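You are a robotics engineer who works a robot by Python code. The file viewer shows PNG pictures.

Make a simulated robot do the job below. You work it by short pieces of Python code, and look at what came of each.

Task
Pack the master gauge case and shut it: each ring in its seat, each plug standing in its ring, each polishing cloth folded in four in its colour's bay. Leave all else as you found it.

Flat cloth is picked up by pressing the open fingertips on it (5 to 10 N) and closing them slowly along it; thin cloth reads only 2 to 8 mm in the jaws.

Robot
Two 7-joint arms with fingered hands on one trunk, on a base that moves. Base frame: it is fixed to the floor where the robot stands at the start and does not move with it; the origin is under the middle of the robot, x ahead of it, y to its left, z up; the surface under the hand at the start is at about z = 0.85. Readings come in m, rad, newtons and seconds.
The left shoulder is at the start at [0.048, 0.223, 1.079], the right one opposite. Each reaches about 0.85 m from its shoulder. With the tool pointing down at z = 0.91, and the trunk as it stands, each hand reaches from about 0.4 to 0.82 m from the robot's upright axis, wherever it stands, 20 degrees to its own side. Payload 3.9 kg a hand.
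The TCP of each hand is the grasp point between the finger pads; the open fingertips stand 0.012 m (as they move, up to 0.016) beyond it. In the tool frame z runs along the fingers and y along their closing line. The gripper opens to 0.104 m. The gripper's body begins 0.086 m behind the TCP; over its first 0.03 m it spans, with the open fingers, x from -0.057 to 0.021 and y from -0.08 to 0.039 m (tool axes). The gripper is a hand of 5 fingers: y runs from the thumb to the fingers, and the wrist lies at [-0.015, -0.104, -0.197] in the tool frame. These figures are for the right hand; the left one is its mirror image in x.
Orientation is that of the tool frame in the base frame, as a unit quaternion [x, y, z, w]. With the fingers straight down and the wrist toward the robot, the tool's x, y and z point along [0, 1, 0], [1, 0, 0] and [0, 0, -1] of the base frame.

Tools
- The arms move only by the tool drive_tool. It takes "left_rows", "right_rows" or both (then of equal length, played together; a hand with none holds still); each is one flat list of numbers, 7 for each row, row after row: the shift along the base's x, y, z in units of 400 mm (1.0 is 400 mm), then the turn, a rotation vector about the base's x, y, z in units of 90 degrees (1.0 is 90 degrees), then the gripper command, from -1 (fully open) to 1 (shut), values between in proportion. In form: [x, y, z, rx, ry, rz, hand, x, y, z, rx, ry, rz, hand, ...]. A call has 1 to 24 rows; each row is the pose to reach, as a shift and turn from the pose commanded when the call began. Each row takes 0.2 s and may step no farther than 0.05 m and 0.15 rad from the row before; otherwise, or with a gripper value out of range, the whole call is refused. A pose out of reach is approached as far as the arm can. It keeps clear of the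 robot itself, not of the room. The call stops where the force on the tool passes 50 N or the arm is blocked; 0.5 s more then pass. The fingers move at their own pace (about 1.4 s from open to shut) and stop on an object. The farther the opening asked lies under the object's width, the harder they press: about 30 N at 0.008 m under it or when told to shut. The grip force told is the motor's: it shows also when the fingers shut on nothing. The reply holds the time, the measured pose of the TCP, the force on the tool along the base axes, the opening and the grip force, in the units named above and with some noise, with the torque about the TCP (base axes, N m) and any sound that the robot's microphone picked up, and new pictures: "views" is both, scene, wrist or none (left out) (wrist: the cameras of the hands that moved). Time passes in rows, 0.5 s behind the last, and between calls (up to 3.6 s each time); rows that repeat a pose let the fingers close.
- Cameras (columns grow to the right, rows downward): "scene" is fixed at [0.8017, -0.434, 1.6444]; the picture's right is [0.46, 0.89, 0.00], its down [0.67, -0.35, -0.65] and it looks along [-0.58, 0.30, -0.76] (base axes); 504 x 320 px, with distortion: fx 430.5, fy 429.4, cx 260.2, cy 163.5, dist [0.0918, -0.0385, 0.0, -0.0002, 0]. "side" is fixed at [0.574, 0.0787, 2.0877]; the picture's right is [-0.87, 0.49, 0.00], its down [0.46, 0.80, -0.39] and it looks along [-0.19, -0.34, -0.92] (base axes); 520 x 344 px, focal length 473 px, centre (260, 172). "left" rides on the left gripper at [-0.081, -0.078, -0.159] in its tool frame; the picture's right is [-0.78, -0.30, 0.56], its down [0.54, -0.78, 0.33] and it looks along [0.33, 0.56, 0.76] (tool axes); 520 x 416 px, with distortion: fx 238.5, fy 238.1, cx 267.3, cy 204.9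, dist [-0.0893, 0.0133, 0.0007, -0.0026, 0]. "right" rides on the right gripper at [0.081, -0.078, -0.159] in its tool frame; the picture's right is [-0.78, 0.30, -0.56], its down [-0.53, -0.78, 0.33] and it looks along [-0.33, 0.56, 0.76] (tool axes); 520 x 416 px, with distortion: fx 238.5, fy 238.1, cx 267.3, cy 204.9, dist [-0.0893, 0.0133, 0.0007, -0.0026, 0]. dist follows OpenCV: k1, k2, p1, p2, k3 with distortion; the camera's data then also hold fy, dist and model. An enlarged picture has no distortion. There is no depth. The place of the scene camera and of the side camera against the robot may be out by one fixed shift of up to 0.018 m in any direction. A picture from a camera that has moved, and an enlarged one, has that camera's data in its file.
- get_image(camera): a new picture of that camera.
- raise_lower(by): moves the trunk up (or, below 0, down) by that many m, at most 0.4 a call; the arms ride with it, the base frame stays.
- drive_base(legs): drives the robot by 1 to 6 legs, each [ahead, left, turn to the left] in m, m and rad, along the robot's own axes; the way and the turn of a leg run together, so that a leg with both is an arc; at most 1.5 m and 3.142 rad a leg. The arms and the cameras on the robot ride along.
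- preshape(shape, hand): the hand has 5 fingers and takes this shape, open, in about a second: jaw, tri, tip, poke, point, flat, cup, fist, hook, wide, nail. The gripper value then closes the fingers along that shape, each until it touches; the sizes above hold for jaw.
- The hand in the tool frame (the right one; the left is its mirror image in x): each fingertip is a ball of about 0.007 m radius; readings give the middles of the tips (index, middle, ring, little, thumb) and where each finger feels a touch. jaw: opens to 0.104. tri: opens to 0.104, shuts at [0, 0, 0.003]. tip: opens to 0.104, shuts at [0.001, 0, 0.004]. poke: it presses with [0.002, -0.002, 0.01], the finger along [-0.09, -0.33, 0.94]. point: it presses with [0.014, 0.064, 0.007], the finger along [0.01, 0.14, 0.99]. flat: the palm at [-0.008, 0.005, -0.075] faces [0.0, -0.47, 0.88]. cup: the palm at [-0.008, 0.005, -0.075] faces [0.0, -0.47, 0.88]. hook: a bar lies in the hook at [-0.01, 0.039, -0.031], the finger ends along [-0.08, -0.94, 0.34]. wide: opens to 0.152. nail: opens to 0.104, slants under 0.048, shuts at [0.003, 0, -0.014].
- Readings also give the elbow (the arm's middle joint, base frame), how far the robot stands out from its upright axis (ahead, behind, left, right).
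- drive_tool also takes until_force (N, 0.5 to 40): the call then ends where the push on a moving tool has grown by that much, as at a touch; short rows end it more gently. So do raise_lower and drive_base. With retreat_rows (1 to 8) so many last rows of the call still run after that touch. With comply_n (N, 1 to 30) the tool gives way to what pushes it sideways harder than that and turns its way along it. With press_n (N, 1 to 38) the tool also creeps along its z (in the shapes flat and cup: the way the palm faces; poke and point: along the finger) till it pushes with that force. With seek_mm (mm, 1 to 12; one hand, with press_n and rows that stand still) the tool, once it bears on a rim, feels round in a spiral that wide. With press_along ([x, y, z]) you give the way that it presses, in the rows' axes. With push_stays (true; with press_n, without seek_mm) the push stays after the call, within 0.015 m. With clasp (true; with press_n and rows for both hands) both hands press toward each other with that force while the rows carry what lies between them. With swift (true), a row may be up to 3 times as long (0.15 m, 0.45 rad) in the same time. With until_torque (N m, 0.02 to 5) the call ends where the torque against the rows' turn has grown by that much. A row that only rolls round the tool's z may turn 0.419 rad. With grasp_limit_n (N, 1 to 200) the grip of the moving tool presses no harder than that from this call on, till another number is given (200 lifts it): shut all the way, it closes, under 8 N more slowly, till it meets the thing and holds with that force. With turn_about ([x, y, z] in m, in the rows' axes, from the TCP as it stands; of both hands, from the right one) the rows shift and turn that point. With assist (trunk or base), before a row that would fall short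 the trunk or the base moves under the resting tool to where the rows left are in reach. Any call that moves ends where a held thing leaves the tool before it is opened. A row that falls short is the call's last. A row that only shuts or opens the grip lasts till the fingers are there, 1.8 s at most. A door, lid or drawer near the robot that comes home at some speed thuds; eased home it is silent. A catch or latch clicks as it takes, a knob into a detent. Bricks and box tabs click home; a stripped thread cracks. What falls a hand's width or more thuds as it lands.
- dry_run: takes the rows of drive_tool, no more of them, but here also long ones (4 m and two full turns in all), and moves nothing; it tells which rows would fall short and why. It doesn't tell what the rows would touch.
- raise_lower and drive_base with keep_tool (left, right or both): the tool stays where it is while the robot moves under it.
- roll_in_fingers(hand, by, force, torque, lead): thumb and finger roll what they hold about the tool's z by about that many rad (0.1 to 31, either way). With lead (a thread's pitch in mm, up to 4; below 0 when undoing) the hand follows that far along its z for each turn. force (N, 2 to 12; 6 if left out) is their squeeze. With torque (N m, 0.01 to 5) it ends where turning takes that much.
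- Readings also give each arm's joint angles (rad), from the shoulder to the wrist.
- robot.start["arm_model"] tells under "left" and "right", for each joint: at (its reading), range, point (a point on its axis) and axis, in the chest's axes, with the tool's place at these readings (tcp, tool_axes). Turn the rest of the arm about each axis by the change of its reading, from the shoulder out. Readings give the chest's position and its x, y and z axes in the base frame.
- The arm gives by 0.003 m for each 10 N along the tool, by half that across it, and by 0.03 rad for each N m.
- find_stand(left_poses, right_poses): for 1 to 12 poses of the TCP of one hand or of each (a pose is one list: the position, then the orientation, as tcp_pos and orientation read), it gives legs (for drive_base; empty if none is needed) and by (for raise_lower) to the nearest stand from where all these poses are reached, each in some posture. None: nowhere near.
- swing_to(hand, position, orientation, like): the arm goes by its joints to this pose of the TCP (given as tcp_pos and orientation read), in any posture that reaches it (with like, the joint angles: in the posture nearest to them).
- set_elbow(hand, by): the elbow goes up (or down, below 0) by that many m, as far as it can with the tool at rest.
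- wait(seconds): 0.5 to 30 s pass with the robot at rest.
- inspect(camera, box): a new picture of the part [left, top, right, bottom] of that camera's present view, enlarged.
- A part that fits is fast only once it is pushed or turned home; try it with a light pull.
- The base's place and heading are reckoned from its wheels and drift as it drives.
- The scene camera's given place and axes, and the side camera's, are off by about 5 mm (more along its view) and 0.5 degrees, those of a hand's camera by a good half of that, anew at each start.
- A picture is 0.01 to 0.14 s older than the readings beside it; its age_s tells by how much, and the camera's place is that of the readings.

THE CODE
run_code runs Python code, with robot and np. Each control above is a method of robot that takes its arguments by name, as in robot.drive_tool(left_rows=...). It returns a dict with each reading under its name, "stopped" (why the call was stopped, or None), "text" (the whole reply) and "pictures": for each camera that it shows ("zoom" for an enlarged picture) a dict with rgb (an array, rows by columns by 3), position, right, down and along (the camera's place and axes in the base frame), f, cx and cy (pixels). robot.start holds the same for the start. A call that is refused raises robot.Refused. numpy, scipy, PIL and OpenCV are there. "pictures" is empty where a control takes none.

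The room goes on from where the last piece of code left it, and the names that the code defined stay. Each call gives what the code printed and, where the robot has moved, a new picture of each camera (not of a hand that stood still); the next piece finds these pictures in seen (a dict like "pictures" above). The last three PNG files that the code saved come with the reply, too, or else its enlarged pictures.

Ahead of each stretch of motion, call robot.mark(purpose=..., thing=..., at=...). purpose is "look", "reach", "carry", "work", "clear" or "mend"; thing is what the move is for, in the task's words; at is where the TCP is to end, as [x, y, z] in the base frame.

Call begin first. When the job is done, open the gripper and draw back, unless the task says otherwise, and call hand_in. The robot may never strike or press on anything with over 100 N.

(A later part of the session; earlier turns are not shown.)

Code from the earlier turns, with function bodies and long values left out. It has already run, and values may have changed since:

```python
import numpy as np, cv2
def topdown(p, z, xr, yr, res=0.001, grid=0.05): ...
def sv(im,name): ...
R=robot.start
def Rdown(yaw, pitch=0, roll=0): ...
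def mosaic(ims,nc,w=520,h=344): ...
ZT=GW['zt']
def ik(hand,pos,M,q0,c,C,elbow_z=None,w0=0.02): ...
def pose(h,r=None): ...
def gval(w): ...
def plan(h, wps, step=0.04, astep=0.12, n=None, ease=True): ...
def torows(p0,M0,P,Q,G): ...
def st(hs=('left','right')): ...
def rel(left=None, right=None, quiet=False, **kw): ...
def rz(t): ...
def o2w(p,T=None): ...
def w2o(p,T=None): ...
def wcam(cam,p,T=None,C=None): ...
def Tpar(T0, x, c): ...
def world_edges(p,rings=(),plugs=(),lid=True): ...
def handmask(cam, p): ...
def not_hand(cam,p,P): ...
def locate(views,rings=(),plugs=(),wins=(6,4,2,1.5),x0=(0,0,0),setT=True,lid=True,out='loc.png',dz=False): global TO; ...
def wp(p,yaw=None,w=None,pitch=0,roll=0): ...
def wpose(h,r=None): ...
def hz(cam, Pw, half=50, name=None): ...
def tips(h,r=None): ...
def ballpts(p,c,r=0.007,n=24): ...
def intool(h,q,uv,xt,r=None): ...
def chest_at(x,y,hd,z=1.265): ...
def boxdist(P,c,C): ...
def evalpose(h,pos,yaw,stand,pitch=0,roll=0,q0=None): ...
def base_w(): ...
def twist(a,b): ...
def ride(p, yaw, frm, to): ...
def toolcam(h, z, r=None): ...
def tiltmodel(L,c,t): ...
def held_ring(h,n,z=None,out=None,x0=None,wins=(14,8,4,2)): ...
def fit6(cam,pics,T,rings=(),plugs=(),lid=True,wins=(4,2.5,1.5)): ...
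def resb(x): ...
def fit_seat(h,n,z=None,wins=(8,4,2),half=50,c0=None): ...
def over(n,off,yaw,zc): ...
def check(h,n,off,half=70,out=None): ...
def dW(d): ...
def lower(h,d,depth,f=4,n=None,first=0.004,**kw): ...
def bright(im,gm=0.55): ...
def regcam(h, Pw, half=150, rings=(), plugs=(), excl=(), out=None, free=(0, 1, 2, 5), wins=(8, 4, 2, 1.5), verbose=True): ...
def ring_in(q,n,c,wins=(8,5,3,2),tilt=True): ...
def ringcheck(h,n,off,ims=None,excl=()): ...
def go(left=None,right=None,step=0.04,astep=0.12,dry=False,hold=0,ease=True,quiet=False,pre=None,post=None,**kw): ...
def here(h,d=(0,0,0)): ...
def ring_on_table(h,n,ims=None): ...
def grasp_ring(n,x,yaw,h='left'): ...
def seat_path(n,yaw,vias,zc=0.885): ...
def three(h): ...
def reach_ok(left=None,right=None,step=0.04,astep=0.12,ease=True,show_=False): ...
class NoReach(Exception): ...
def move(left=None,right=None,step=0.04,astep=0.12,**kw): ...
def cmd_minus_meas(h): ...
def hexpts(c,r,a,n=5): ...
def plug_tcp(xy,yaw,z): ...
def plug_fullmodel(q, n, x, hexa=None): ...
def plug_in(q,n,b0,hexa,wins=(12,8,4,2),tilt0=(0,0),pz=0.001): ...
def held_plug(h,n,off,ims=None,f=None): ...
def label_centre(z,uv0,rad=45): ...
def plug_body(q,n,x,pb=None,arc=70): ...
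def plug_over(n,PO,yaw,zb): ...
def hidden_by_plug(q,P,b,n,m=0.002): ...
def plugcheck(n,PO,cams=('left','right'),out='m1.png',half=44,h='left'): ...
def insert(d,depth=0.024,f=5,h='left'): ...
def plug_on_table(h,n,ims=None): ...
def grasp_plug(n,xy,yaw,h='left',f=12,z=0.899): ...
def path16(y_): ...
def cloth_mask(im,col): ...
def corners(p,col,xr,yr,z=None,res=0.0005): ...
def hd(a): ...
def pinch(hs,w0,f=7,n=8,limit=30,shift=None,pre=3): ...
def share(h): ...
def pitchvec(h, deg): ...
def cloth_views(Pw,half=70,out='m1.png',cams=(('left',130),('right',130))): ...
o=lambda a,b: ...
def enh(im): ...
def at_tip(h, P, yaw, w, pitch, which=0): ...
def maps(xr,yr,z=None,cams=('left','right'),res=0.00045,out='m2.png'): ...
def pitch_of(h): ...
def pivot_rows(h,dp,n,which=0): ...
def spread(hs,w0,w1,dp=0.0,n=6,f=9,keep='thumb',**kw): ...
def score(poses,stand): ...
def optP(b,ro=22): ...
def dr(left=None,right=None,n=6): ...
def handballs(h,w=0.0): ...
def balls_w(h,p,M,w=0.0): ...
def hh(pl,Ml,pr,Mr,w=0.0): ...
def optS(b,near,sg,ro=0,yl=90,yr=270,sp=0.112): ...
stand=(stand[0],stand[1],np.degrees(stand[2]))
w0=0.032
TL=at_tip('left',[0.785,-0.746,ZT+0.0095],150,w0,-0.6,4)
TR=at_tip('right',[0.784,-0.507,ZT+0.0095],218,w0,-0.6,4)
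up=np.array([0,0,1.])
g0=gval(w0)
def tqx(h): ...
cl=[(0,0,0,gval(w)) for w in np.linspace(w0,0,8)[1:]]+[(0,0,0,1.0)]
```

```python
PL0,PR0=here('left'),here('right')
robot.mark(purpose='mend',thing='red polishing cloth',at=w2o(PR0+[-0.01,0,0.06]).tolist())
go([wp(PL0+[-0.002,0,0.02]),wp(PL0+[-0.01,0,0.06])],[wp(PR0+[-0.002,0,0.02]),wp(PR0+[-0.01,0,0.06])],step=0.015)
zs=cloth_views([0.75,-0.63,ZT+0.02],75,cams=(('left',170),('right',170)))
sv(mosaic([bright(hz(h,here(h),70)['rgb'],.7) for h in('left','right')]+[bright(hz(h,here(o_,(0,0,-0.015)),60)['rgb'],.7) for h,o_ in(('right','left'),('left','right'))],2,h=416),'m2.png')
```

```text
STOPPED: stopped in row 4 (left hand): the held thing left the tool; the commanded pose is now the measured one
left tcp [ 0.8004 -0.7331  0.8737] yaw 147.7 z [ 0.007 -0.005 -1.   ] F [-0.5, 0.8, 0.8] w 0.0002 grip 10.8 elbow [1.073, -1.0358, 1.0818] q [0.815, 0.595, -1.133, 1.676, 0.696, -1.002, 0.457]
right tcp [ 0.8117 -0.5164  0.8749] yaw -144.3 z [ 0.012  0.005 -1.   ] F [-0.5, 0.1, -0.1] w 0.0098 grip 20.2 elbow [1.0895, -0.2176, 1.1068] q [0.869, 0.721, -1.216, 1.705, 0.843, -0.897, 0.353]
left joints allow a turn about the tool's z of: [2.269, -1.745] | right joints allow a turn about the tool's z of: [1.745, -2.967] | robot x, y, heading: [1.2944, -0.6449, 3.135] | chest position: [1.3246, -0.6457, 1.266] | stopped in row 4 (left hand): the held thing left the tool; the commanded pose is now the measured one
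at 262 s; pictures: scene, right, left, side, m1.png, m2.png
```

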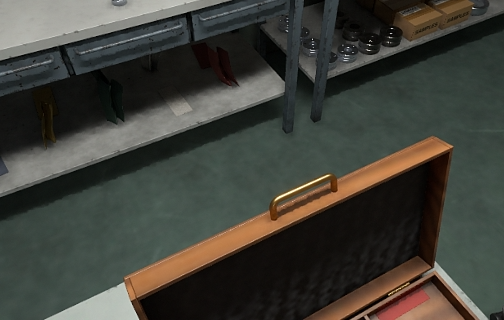

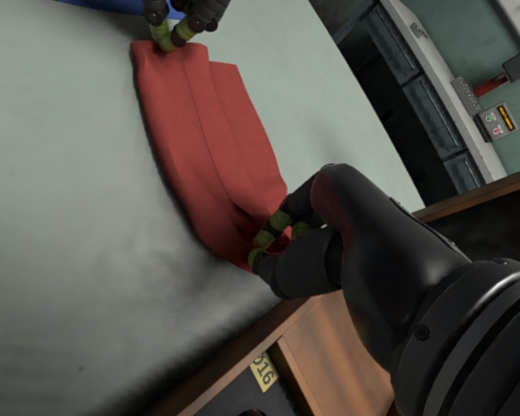

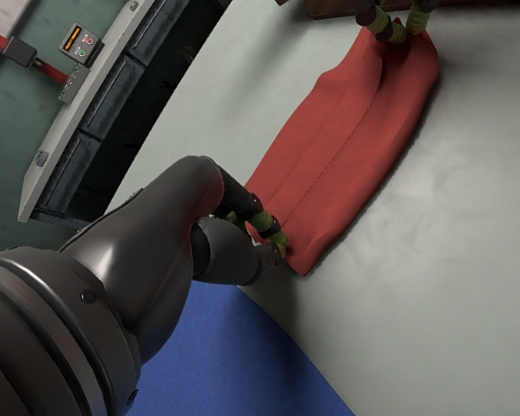

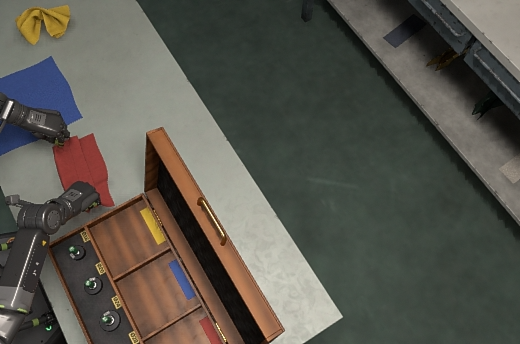

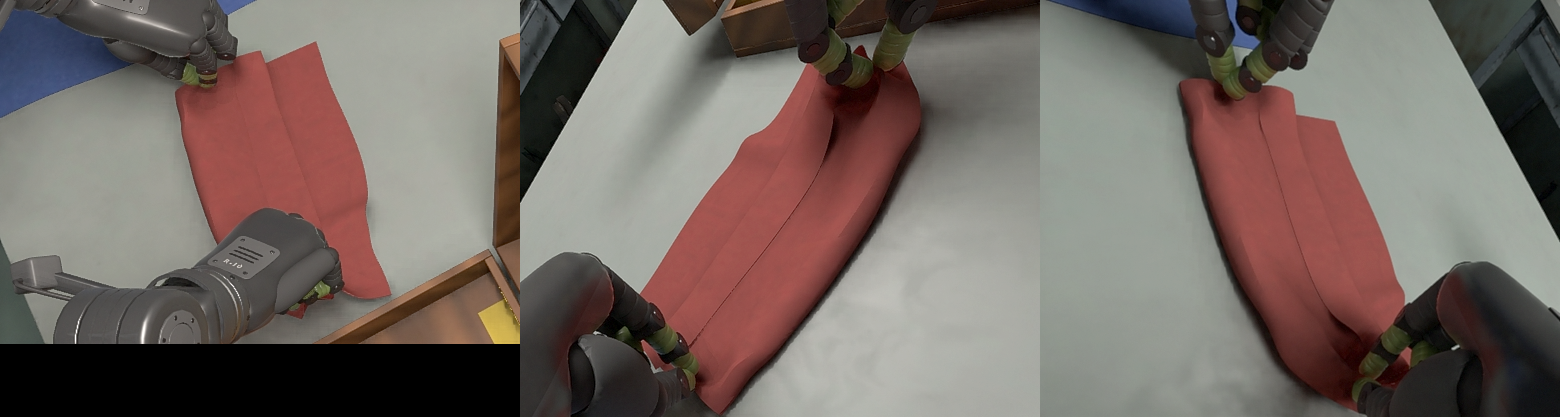

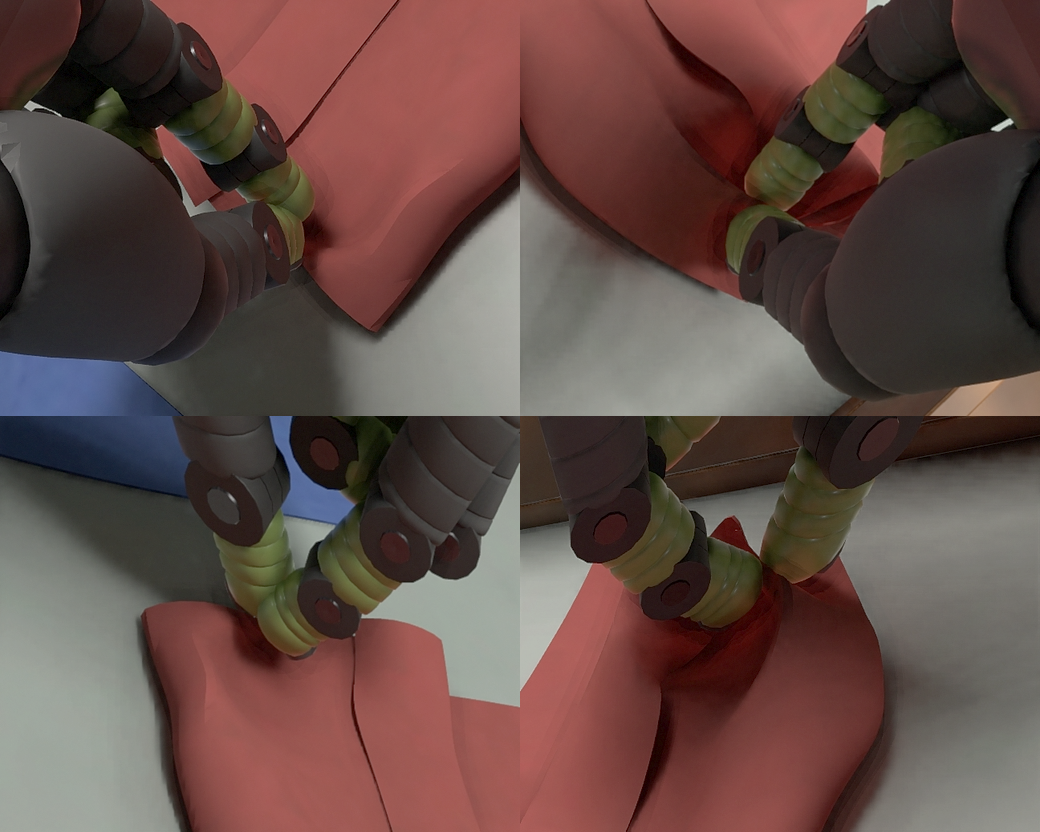

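```python
PP=maps((0.62,0.86),(-0.8,-0.45),z=ZT+0.003)
zs=hz('side',[0.73,-0.63,ZT],55);q=wcam('side',zs)
sv(enh(topdown(q,ZT+0.003,(0.62,0.86),(-0.8,-0.45),0.00035,0.02)),'m1.png')
print(here('left'),here('right'))
```

```text
[ 0.75998318 -0.73592645  0.8737    ] [ 0.76223087 -0.51894367  0.8749    ]
at 262 s; pictures: m2.png, m1.png
```

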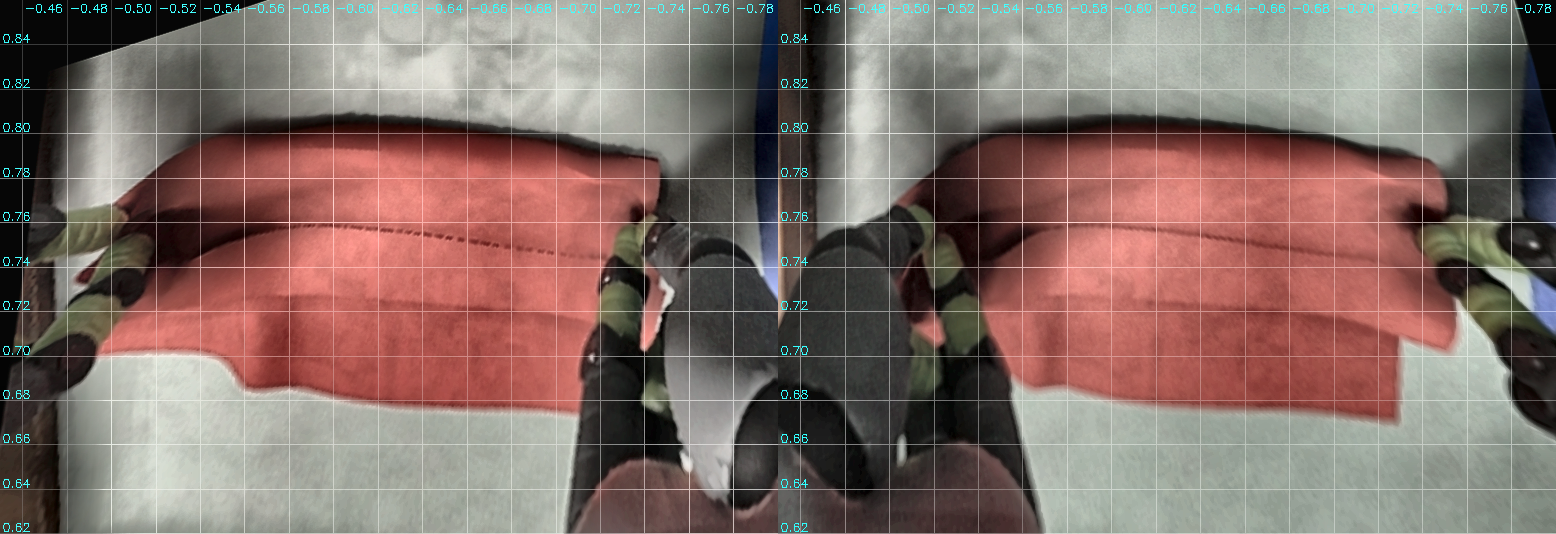

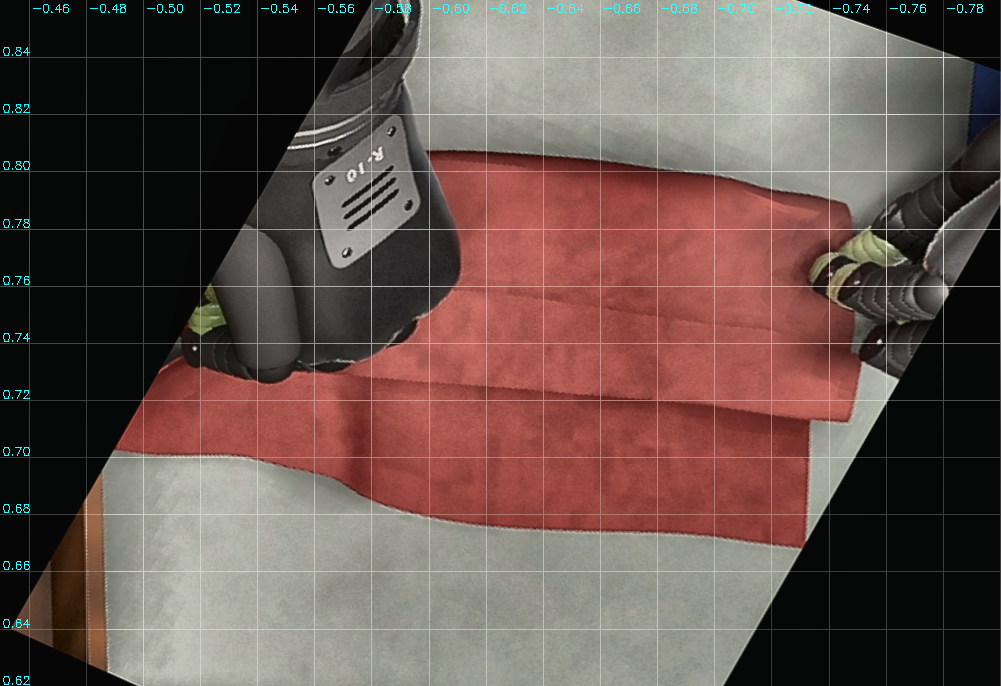

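```python
w0=0.04
TL=at_tip('left',[0.699,-0.717,ZT+0.0095],106,w0,-0.6,4);print(TL,evalpose('left',TL,106,stand))
robot.mark(purpose='mend',thing='red polishing cloth',at=w2o(TL).tolist())
move([wp(here('left',(-0.015,0.008,0.016)),140,0.015,-0.6),wp(TL+0.02*up,108,w0,-0.6),wp(TL+0.0015*up,106,w0,-0.6)],step=0.025,astep=0.1)
share('left');print(wpose('left')[0].round(4),pitch_of('left'))
sv(mosaic([bright(hz('left',here('left'),80)['rgb'],.7),bright(hz('right',here('left',(0,0,-0.01)),60)['rgb'],.7),bright(hz('side',here('left'),40)['rgb'],.7)],3,h=416),'m2.png')
```

```text
[ 0.69132686 -0.69024059  0.86172755] {'q': array([ 0.97,  0.24, -0.99,  0.92,  1.38, -1.08, -0.94]), 'err': np.float64(0.0001), 'ext': np.float64(0.582), 'self': np.float64(0.124), 'lim': np.float64(0.64), 'elbow': array([ 0.98, -0.92,  1.09])}
left tcp [ 0.7348 -0.685   0.8641] yaw 104.0 z [ 0.005 -0.007 -1.   ] F [0.3, 0.5, 0.2] w 0.0412 grip 0.2 elbow [1.006, -0.9377, 1.1026] q [1.019, 0.283, -1.124, 0.949, 1.477, -1.025, -0.904]
left joints allow a turn about the tool's z of: [0.349, -2.793] | robot x, y, heading: [1.2943, -0.6449, 3.135] | chest position: [1.3241, -0.6453, 1.266]
left F tool [-0.4  0.4 -0.2] torque tool [-0.005  0.019  0.01 ] tips z [0.8596 0.8612] [-0.0014, 0.0266, 0.0043] [-0.0001, -0.0291, 0.0031] None
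[ 0.6924 -0.6906  0.8641] -0.4831639924006575
at 265 s; pictures: scene, left, side, m2.png
```

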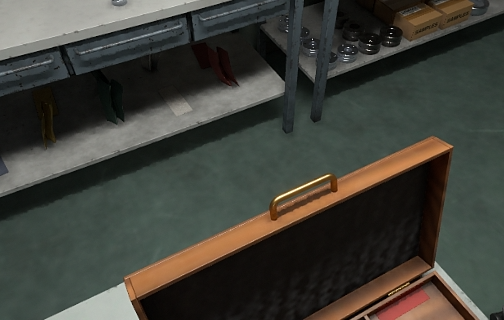

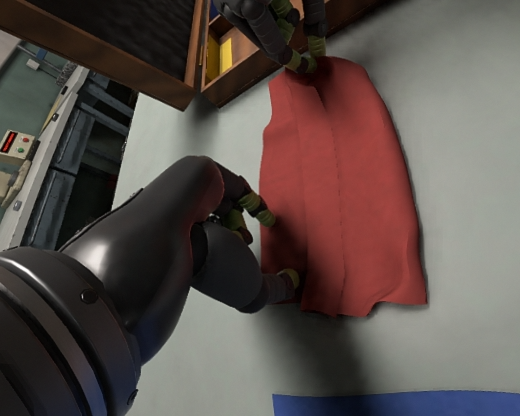

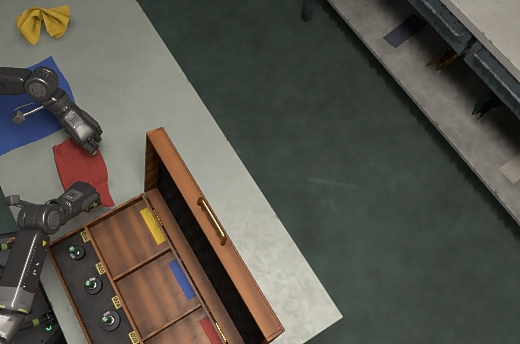

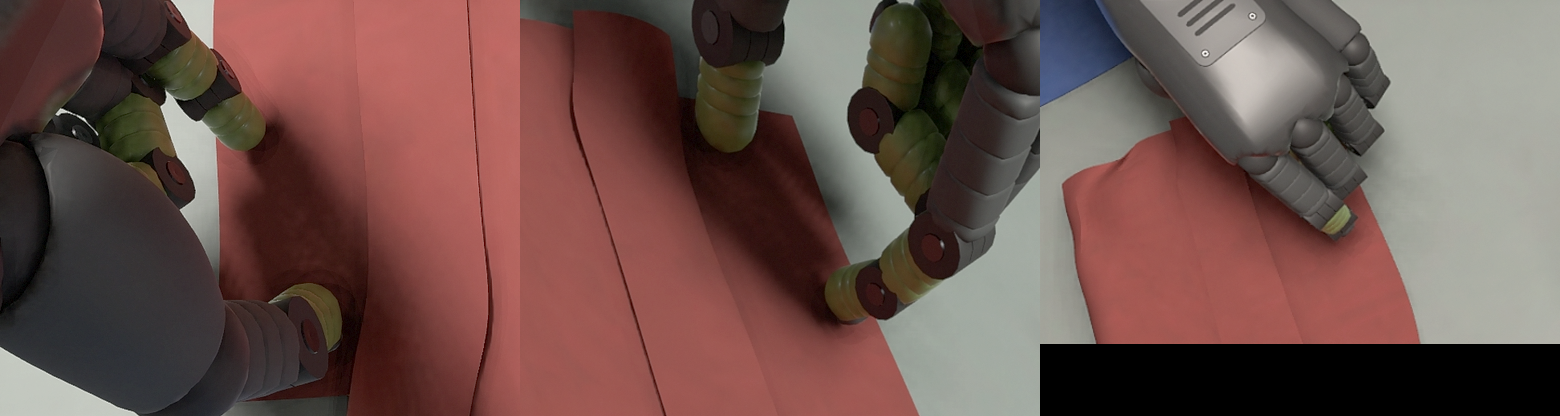

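```python
rows=[(0,0,0,gval(w0))]*3+[(0,0,0,gval(w)) for w in np.linspace(w0,0.02,5)[1:]]
rel(left=rows,press_n=8,grasp_limit_n=20)
share('left');print(wpose('left')[0].round(4),pitch_of('left'))
sv(mosaic([bright(hz('left',here('left'),80)['rgb'],.6),bright(hz('right',here('left',(0,0,-0.005)),50)['rgb'],.6)],2,h=624),'m2.png')
```

```text
left tcp [ 0.7358 -0.6824  0.8604] yaw 103.6 z [ 0.001 -0.006 -1.   ] F [0.4, -1.8, 5.9] w 0.0169 grip 2.2 elbow [1.0049, -0.9321, 1.1021] q [1.014, 0.269, -1.117, 0.925, 1.484, -1.025, -0.932]
left_mean force: [0.18, 0.12, 6.67] | left_touch: [-, -, -, -, [-0.0039, -0.0109, 0.0112]] | right_mean force: [-0.15, 0.09, 0.07] | left joints allow a turn about the tool's z of: [0.349, -2.618] | robot x, y, heading: [1.2943, -0.6449, 3.135] | chest position: [1.3249, -0.6453, 1.266]
left F tool [ 0.  -1.9 -5.9] torque tool [-0.024 -0.026  0.01 ] tips z [0.8582 0.8596] [-0.0007, 0.0095, 0.0021] [0.0006, -0.0091, 0.0009] [None, None, None, None, [-0.0039, -0.0109, 0.0112]]
[ 0.6933 -0.688   0.8604] -0.3413764188544122
at 268 s; pictures: scene, left, side, m2.png
```

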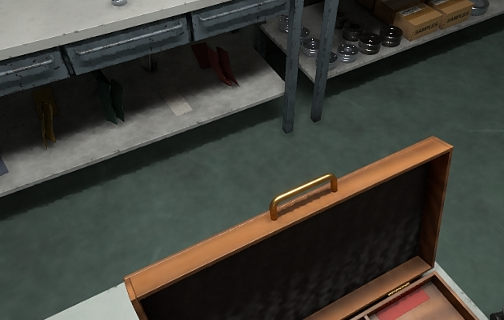

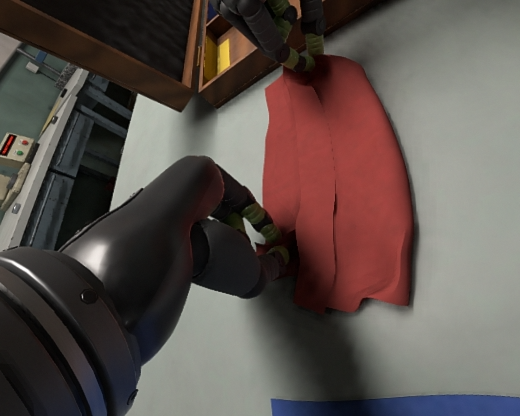

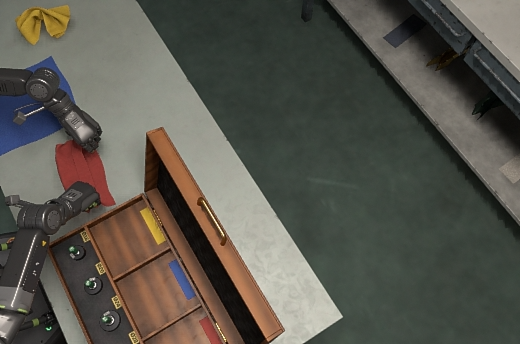

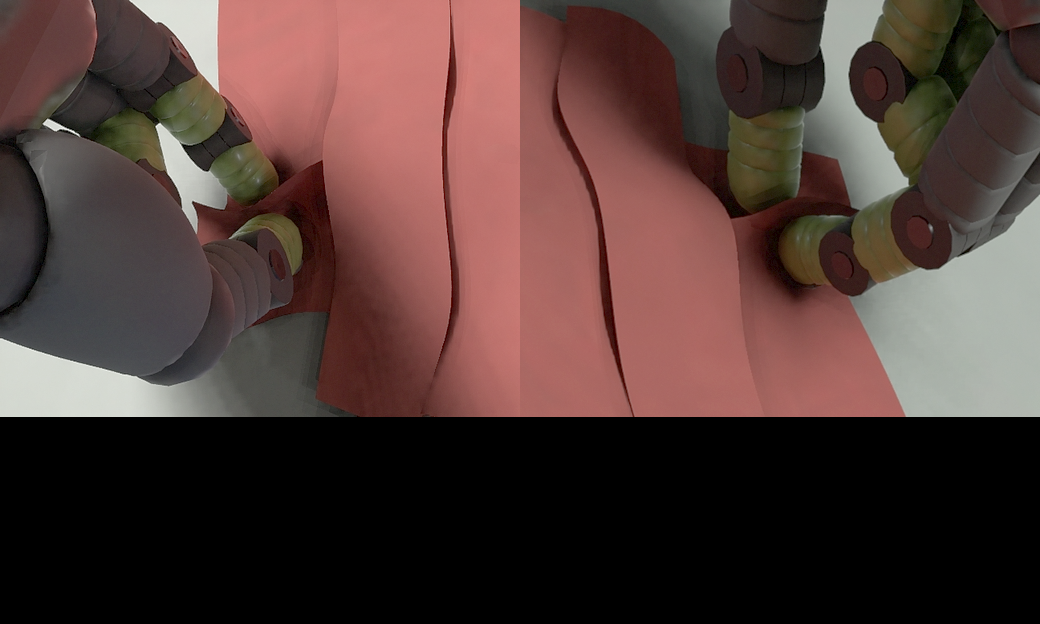

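```python
rel(left=[(0,0,0,gval(0.008)),(0,0,0,1.0)],press_n=5,grasp_limit_n=20)
share('left')
PL0,PR0=here('left'),here('right')
robot.mark(purpose='mend',thing='red polishing cloth',at=w2o(PR0+[0.0,-0.045,0]).tolist())
go([wp(PL0+[-0.002,-0.008,0.008]),wp(PL0+[-0.012,-0.06,0.012],112,None,-0.6)],[wp(PR0+[0.002,-0.004,0.002]),wp(PR0+[0.008,-0.045,-0.002])],step=0.015)
PP=maps((0.62,0.86),(-0.83,-0.47),z=ZT+0.003)
```

```text
left tcp [ 0.7356 -0.6823  0.8606] yaw 103.6 z [ 0.003 -0.006 -1.   ] F [0.2, 0.7, 4.7] w 0.0104 grip 20.2 elbow [1.0049, -0.9321, 1.1021] q [1.016, 0.269, -1.117, 0.925, 1.484, -1.025, -0.932]
left_mean force: [0.63, 0.74, 5.26] | right_mean force: [-0.07, -0.24, -0.22] | left joints allow a turn about the tool's z of: [0.349, -2.618] | robot x, y, heading: [1.2944, -0.6449, 3.135] | chest position: [1.3239, -0.6458, 1.2648]
left F tool [-0.4  0.6 -4.7] torque tool [-0.022 -0.036 -0.01 ] tips z [0.8592 0.8602] [-0.0013, 0.007, 0.0014] [0.0006, -0.0072, 0.0004] None
left tcp [ 0.7213 -0.7435  0.8705] yaw 109.7 z [ 0.002 -0.012 -1.   ] F [0.9, 2.0, -0.1] w 0.0085 grip 19.7 elbow [1.0132, -0.9714, 1.1079] q [1.005, 0.386, -1.075, 0.983, 1.477, -1.03, -0.885]
right tcp [ 0.8165 -0.5625  0.8733] yaw -144.4 z [ 0.011  0.003 -1.   ] F [-1.2, -1.6, 0.3] w 0.0097 grip 19.7 elbow [1.0728, -0.2461, 1.0929] q [0.862, 0.618, -1.223, 1.707, 0.745, -0.96, 0.447]
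left joints allow a turn about the tool's z of: [0.524, -2.793] | right joints allow a turn about the tool's z of: [2.793, -2.967] | robot x, y, heading: [1.2943, -0.6449, 3.135] | chest position: [1.3233, -0.6471, 1.2658]
at 272 s; pictures: scene, right, left, side, m2.png
```

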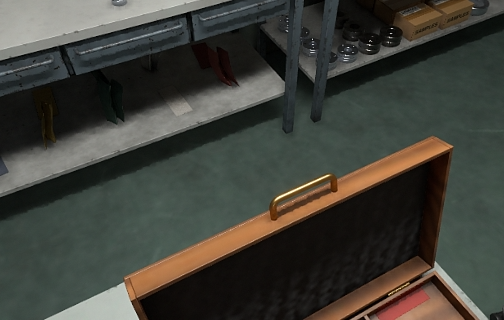

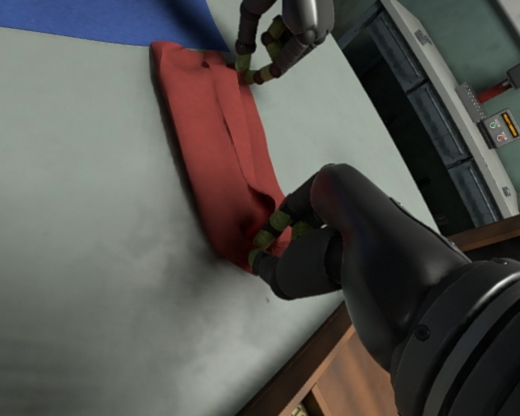

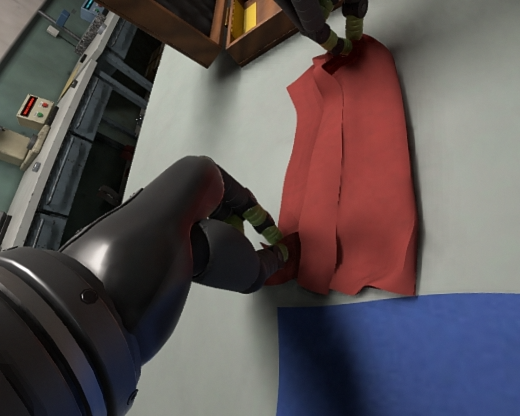

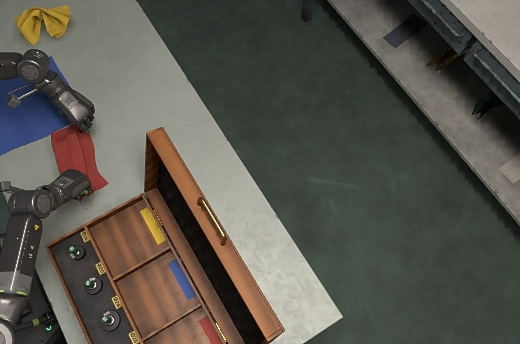

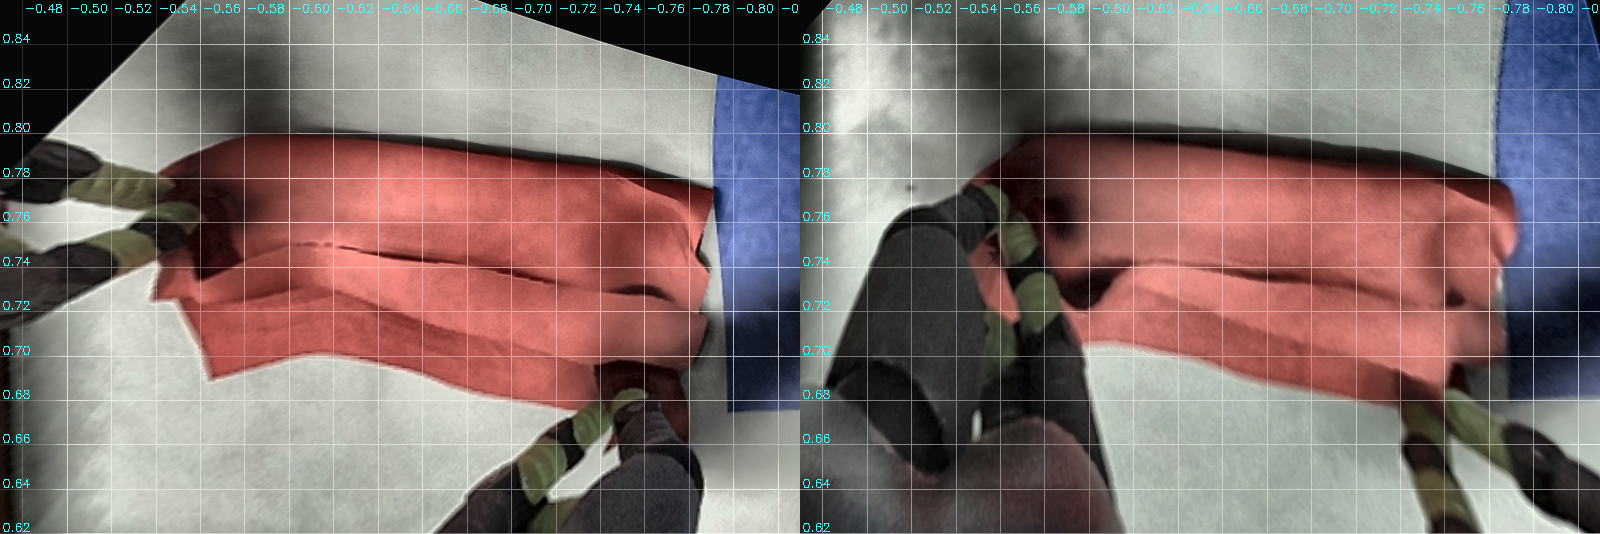

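```python
PR0=here('right')
TR=at_tip('right',[0.708,-0.567,ZT+0.0095],262,w0,-0.6,4);print(TR,evalpose('right',TR,262,stand))
robot.mark(purpose='mend',thing='red polishing cloth',at=w2o(TR).tolist())
move(right=[wp(PR0+[-0.003,0,0.018],220,w0,-0.6),wp(PR0+[-0.025,-0.01,0.03],235,w0,-0.6),wp(TR+0.028*up,262,w0,-0.6)],pre={'right':gval(0.034)},step=0.025,astep=0.1)
PP=maps((0.62,0.86),(-0.83,-0.47),z=ZT+0.003)
sv(mosaic([bright(hz('right',here('right',(0,0,-0.03)),100)['rgb'],.6),bright(hz('left',here('right',(0,0,-0.03)),70)['rgb'],.6)],2,h=624),'m1.png')
```

```text
[ 0.70412573 -0.59456688  0.86172755] {'q': array([ 0.94,  0.29, -0.99,  0.99,  1.41, -1.12, -0.99]), 'err': np.float64(0.0001), 'ext': np.float64(0.573), 'self': np.float64(0.124), 'lim': np.float64(0.69), 'elbow': array([ 0.97, -0.34,  1.09])}
right tcp [ 0.7519 -0.5881  0.8884] yaw -100.3 z [ 0.005  0.014 -1.   ] F [0.8, 0.2, 0.5] w 0.0405 grip 0.1 elbow [1.0108, -0.3211, 1.1223] q [1.065, 0.358, -1.189, 1.068, 1.557, -1.066, -0.908]
right joints allow a turn about the tool's z of: [3.142, -0.524] | robot x, y, heading: [1.2943, -0.6449, 3.135] | chest position: [1.3228, -0.6472, 1.2659]
at 275 s; pictures: scene, right, side, m2.png, m1.png
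```

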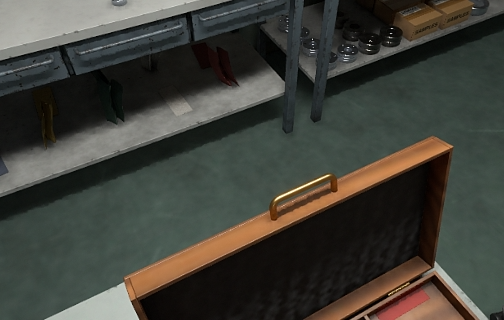

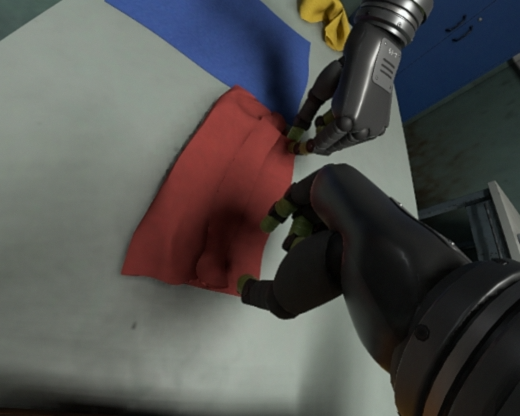

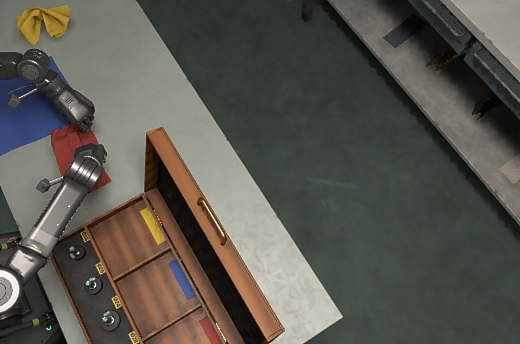

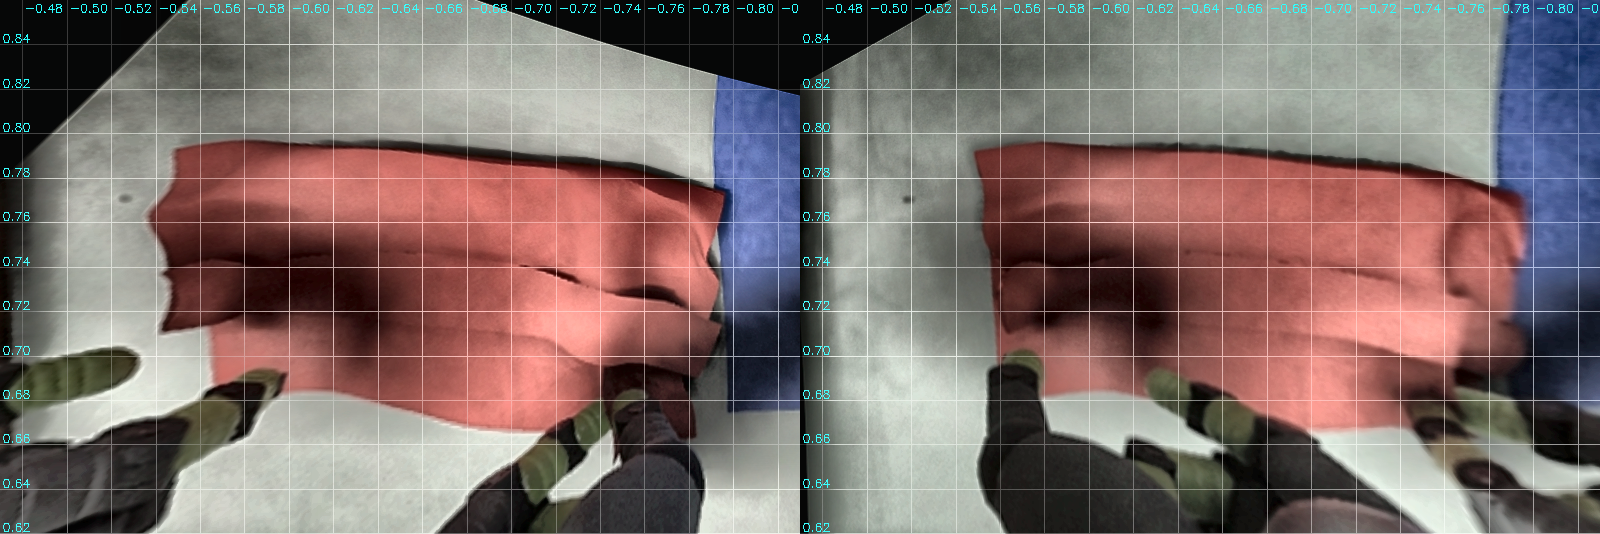

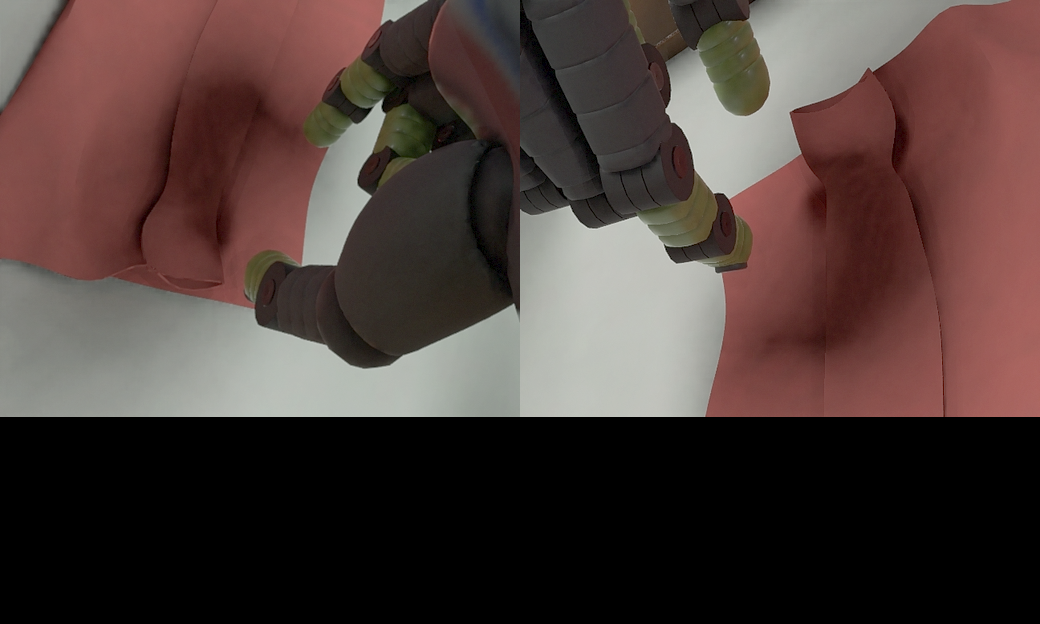

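```python
w0=0.038
TR=at_tip('right',[0.696,-0.577,ZT+0.0095],267,w0,-0.6,4);print(TR)
print('clear',hh(*wpose('left'),TR+[0,-0.015,0],Rdown(267),0.0),hh(*wpose('left'),TR,Rdown(267),w0))
robot.mark(purpose='mend',thing='red polishing cloth',at=w2o(TR).tolist())
go(right=[wp(TR+0.010*up,267,w0,-0.6),wp(TR+0.002*up,267,w0,-0.6)],step=0.015,quiet=True)
print(wpose('right')[0].round(4),pitch_of('right'))
def pinch2(hs,w0,shift={},f=8,w1=0.016,n=5,limit=20,pre=3,**kw):
    rows={}
    for h in hs:
        s=dW(np.r_[shift.get(h,(0,0))[:2],0])
        rows[h]=[(0,0,0,gval(w0))]*pre+[tuple(s*(k+1)/n)+(gval(w0+(w1-w0)*(k+1)/n),) for k in range(n)]
    r=rel(**rows,press_n=f,grasp_limit_n=limit,quiet=True,**kw)
    for h in hs: share(h);print(h,wpose(h)[0].round(4),round(pitch_of(h),2),'w',R[h+'_gripper_width'])
    return r
def squeeze(hs,limit=20,**kw):
    r=rel(**{h:[(0,0,0,gval(0.008)),(0,0,0,1.0)] for h in hs},press_n=5,grasp_limit_n=limit,quiet=True,**kw)
    for h in hs: share(h);print(h,wpose(h)[0].round(4),'w',R[h+'_gripper_width'],R[h+'_grip_force'])
pinch2(['right'],w0,{'right':(0,-0.013)},w1=0.02,n=4)
sv(mosaic([bright(hz('right',here('right'),80)['rgb'],.6),bright(hz('left',here('right',(0,0,-0.005)),50)['rgb'],.6)],2,h=624),'m2.png')
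```

```text
[ 0.69459699 -0.60377111  0.86173834]
clear 0.041951463954840174 0.040515747299236765
[ 0.6936 -0.6042  0.8643] -0.3433577626504825
right F tool [ 0.9 -2.9 -9.1] torque tool [ 0.032  0.017 -0.   ] tips z [0.8582 0.8596] [0.0025, 0.0075, 0.0017] [0.0012, -0.008, 0.0003] None
right [ 0.6938 -0.6161  0.8599] -0.34 w 0.0143
at 279 s; pictures: scene, right, side, m2.png
```

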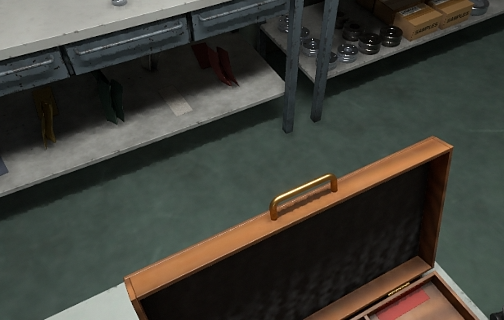

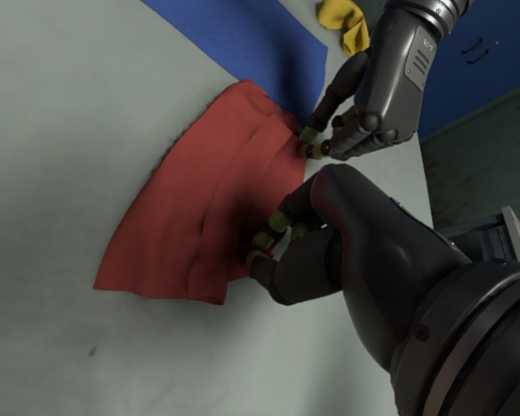

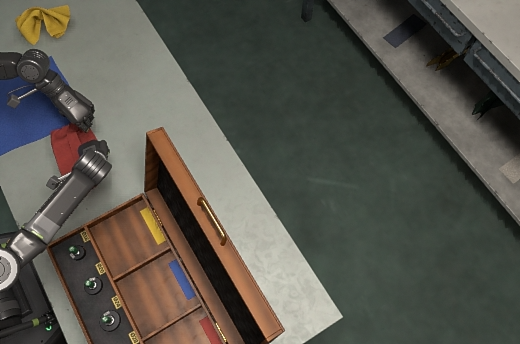

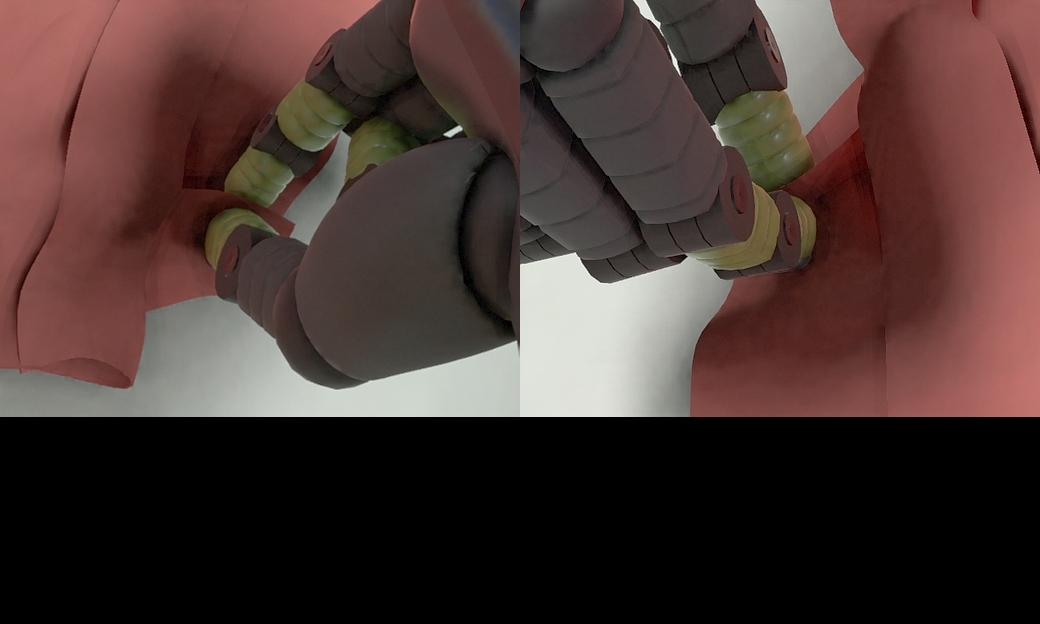

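```python
squeeze(['right'])
PL0,PR0=here('left'),here('right');print(PL0,PR0)
cy=-0.636;hs_=0.069
robot.mark(purpose='mend',thing='red polishing cloth',at=w2o([0.85,cy+hs_,1.125]).tolist())
L_=[wp(PL0+[0.006,0.003,0.025]),wp([0.74,cy-hs_-0.02,0.99],112),wp([0.85,cy-hs_,1.125],112)]
R_=[wp(PR0+[0.002,0.003,0.033]),wp([0.745,cy+hs_-0.02,0.99],255),wp([0.85,cy+hs_,1.125],250)]
print(hh([0.85,cy-hs_,1.125],Rdown(112),[0.85,cy+hs_,1.125],Rdown(250)))
move(L_,R_,step=0.025)
def views3(Pw,half=70,out='m1.png',hf=(260,260)):
    ims=[bright(hz('side',Pw,half)['rgb'],.75)]+[bright(hz(c,Pw,f_)['rgb'],.7) for c,f_ in zip(('left','right'),hf)]
    sv(mosaic(ims,3,h=417),out)
views3([0.85,cy,1.0],110)
```

```text
right F tool [ 0.5 -0.6 -4.3] torque tool [ 0.02  -0.002 -0.02 ] tips z [0.8592 0.8607] [0.0026, 0.0059, 0.0025] [0.0006, -0.0075, 0.001] None
right [ 0.6938 -0.6165  0.8617] w 0.0082 19.7
[ 0.68179822 -0.74990113  0.8707    ] [ 0.6938414  -0.61648239  0.8617    ]
0.04378813974768732
left tcp [ 0.8915 -0.7054  1.1246] yaw 109.8 z [ 0.004  0.001 -1.   ] F [0.6, 0.9, 0.1] w 0.0084 grip 20.3 elbow [1.0239, -1.0602, 1.1978] q [1.269, 0.686, -1.0, 1.984, 1.499, -1.358, -0.002]
right tcp [ 0.9005 -0.5679  1.1226] yaw -112.0 z [-0.    0.01 -1.  ] F [-0.1, 0.0, -0.5] w 0.0066 grip 19.6 elbow [1.0413, -0.2129, 1.2064] q [1.307, 0.744, -1.056, 2.026, 1.513, -1.316, 0.028]
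left joints allow a turn about the tool's z of: [2.967, -3.316] | right joints allow a turn about the tool's z of: [3.316, -2.967] | robot x, y, heading: [1.2944, -0.6449, 3.135] | chest position: [1.3228, -0.6452, 1.2656]
at 284 s; pictures: scene, right, left, side, m1.png
```

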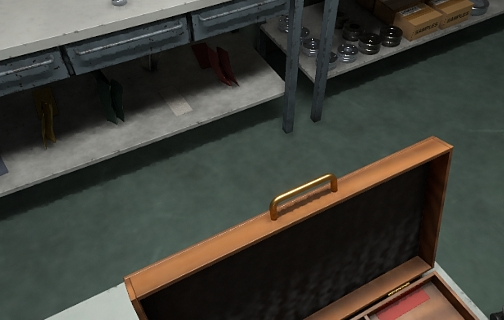

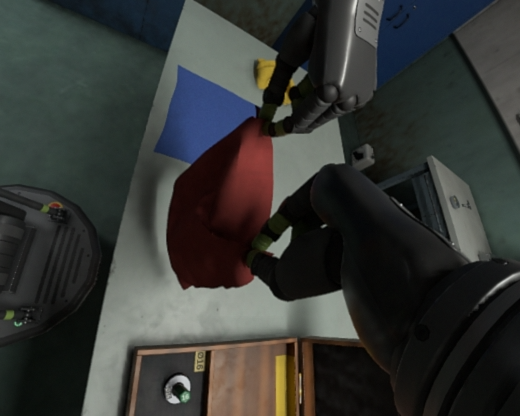

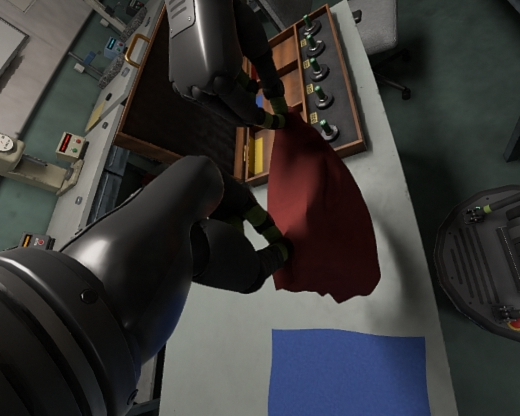

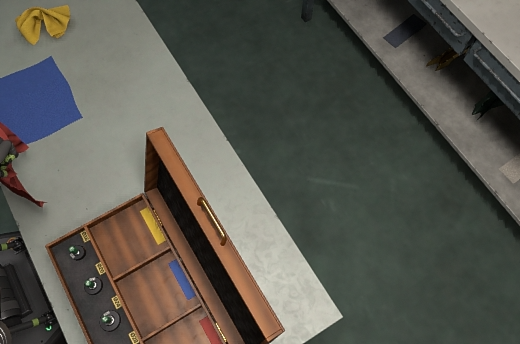

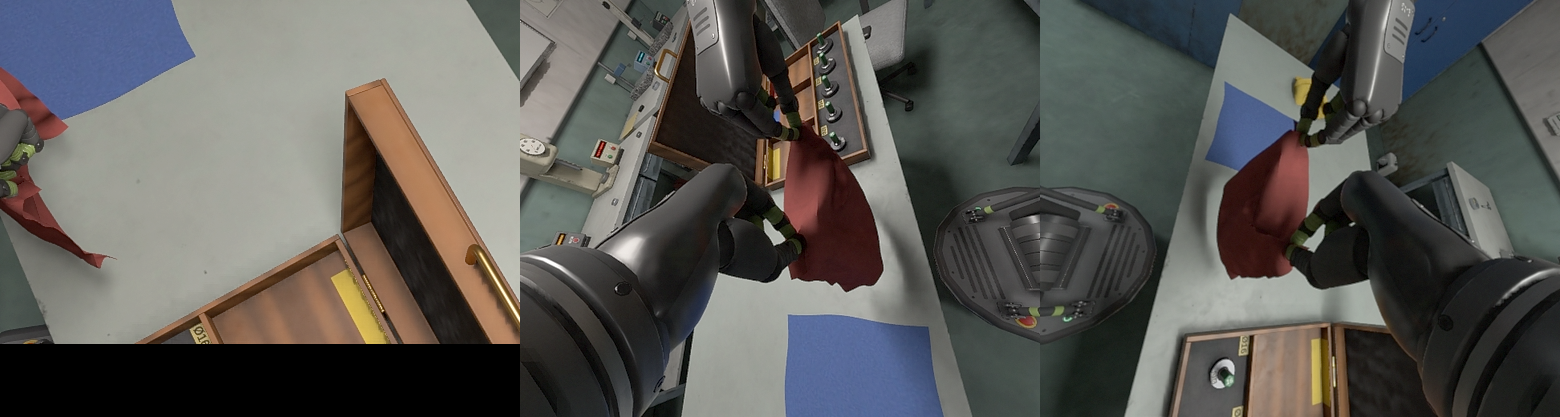

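```python
zl=hz('left',[0.86,cy,0.98],130);zr=hz('right',[0.86,cy,0.98],130);zs=robot.inspect(camera='side',box=[0,110,166,220])['pictures']['zoom']
sv(mosaic([bright(zl['rgb'],.5),bright(zr['rgb'],.5)],2,h=624),'m1.png');sv(cv2.resize(bright(zs['rgb'],.6),None,fx=1.5,fy=1.5),'m2.png')
pl_=wcam('left',robot.get_image(camera='left')['pictures']['left'])
```

```text
at 284 s; pictures: m1.png, m2.png
```

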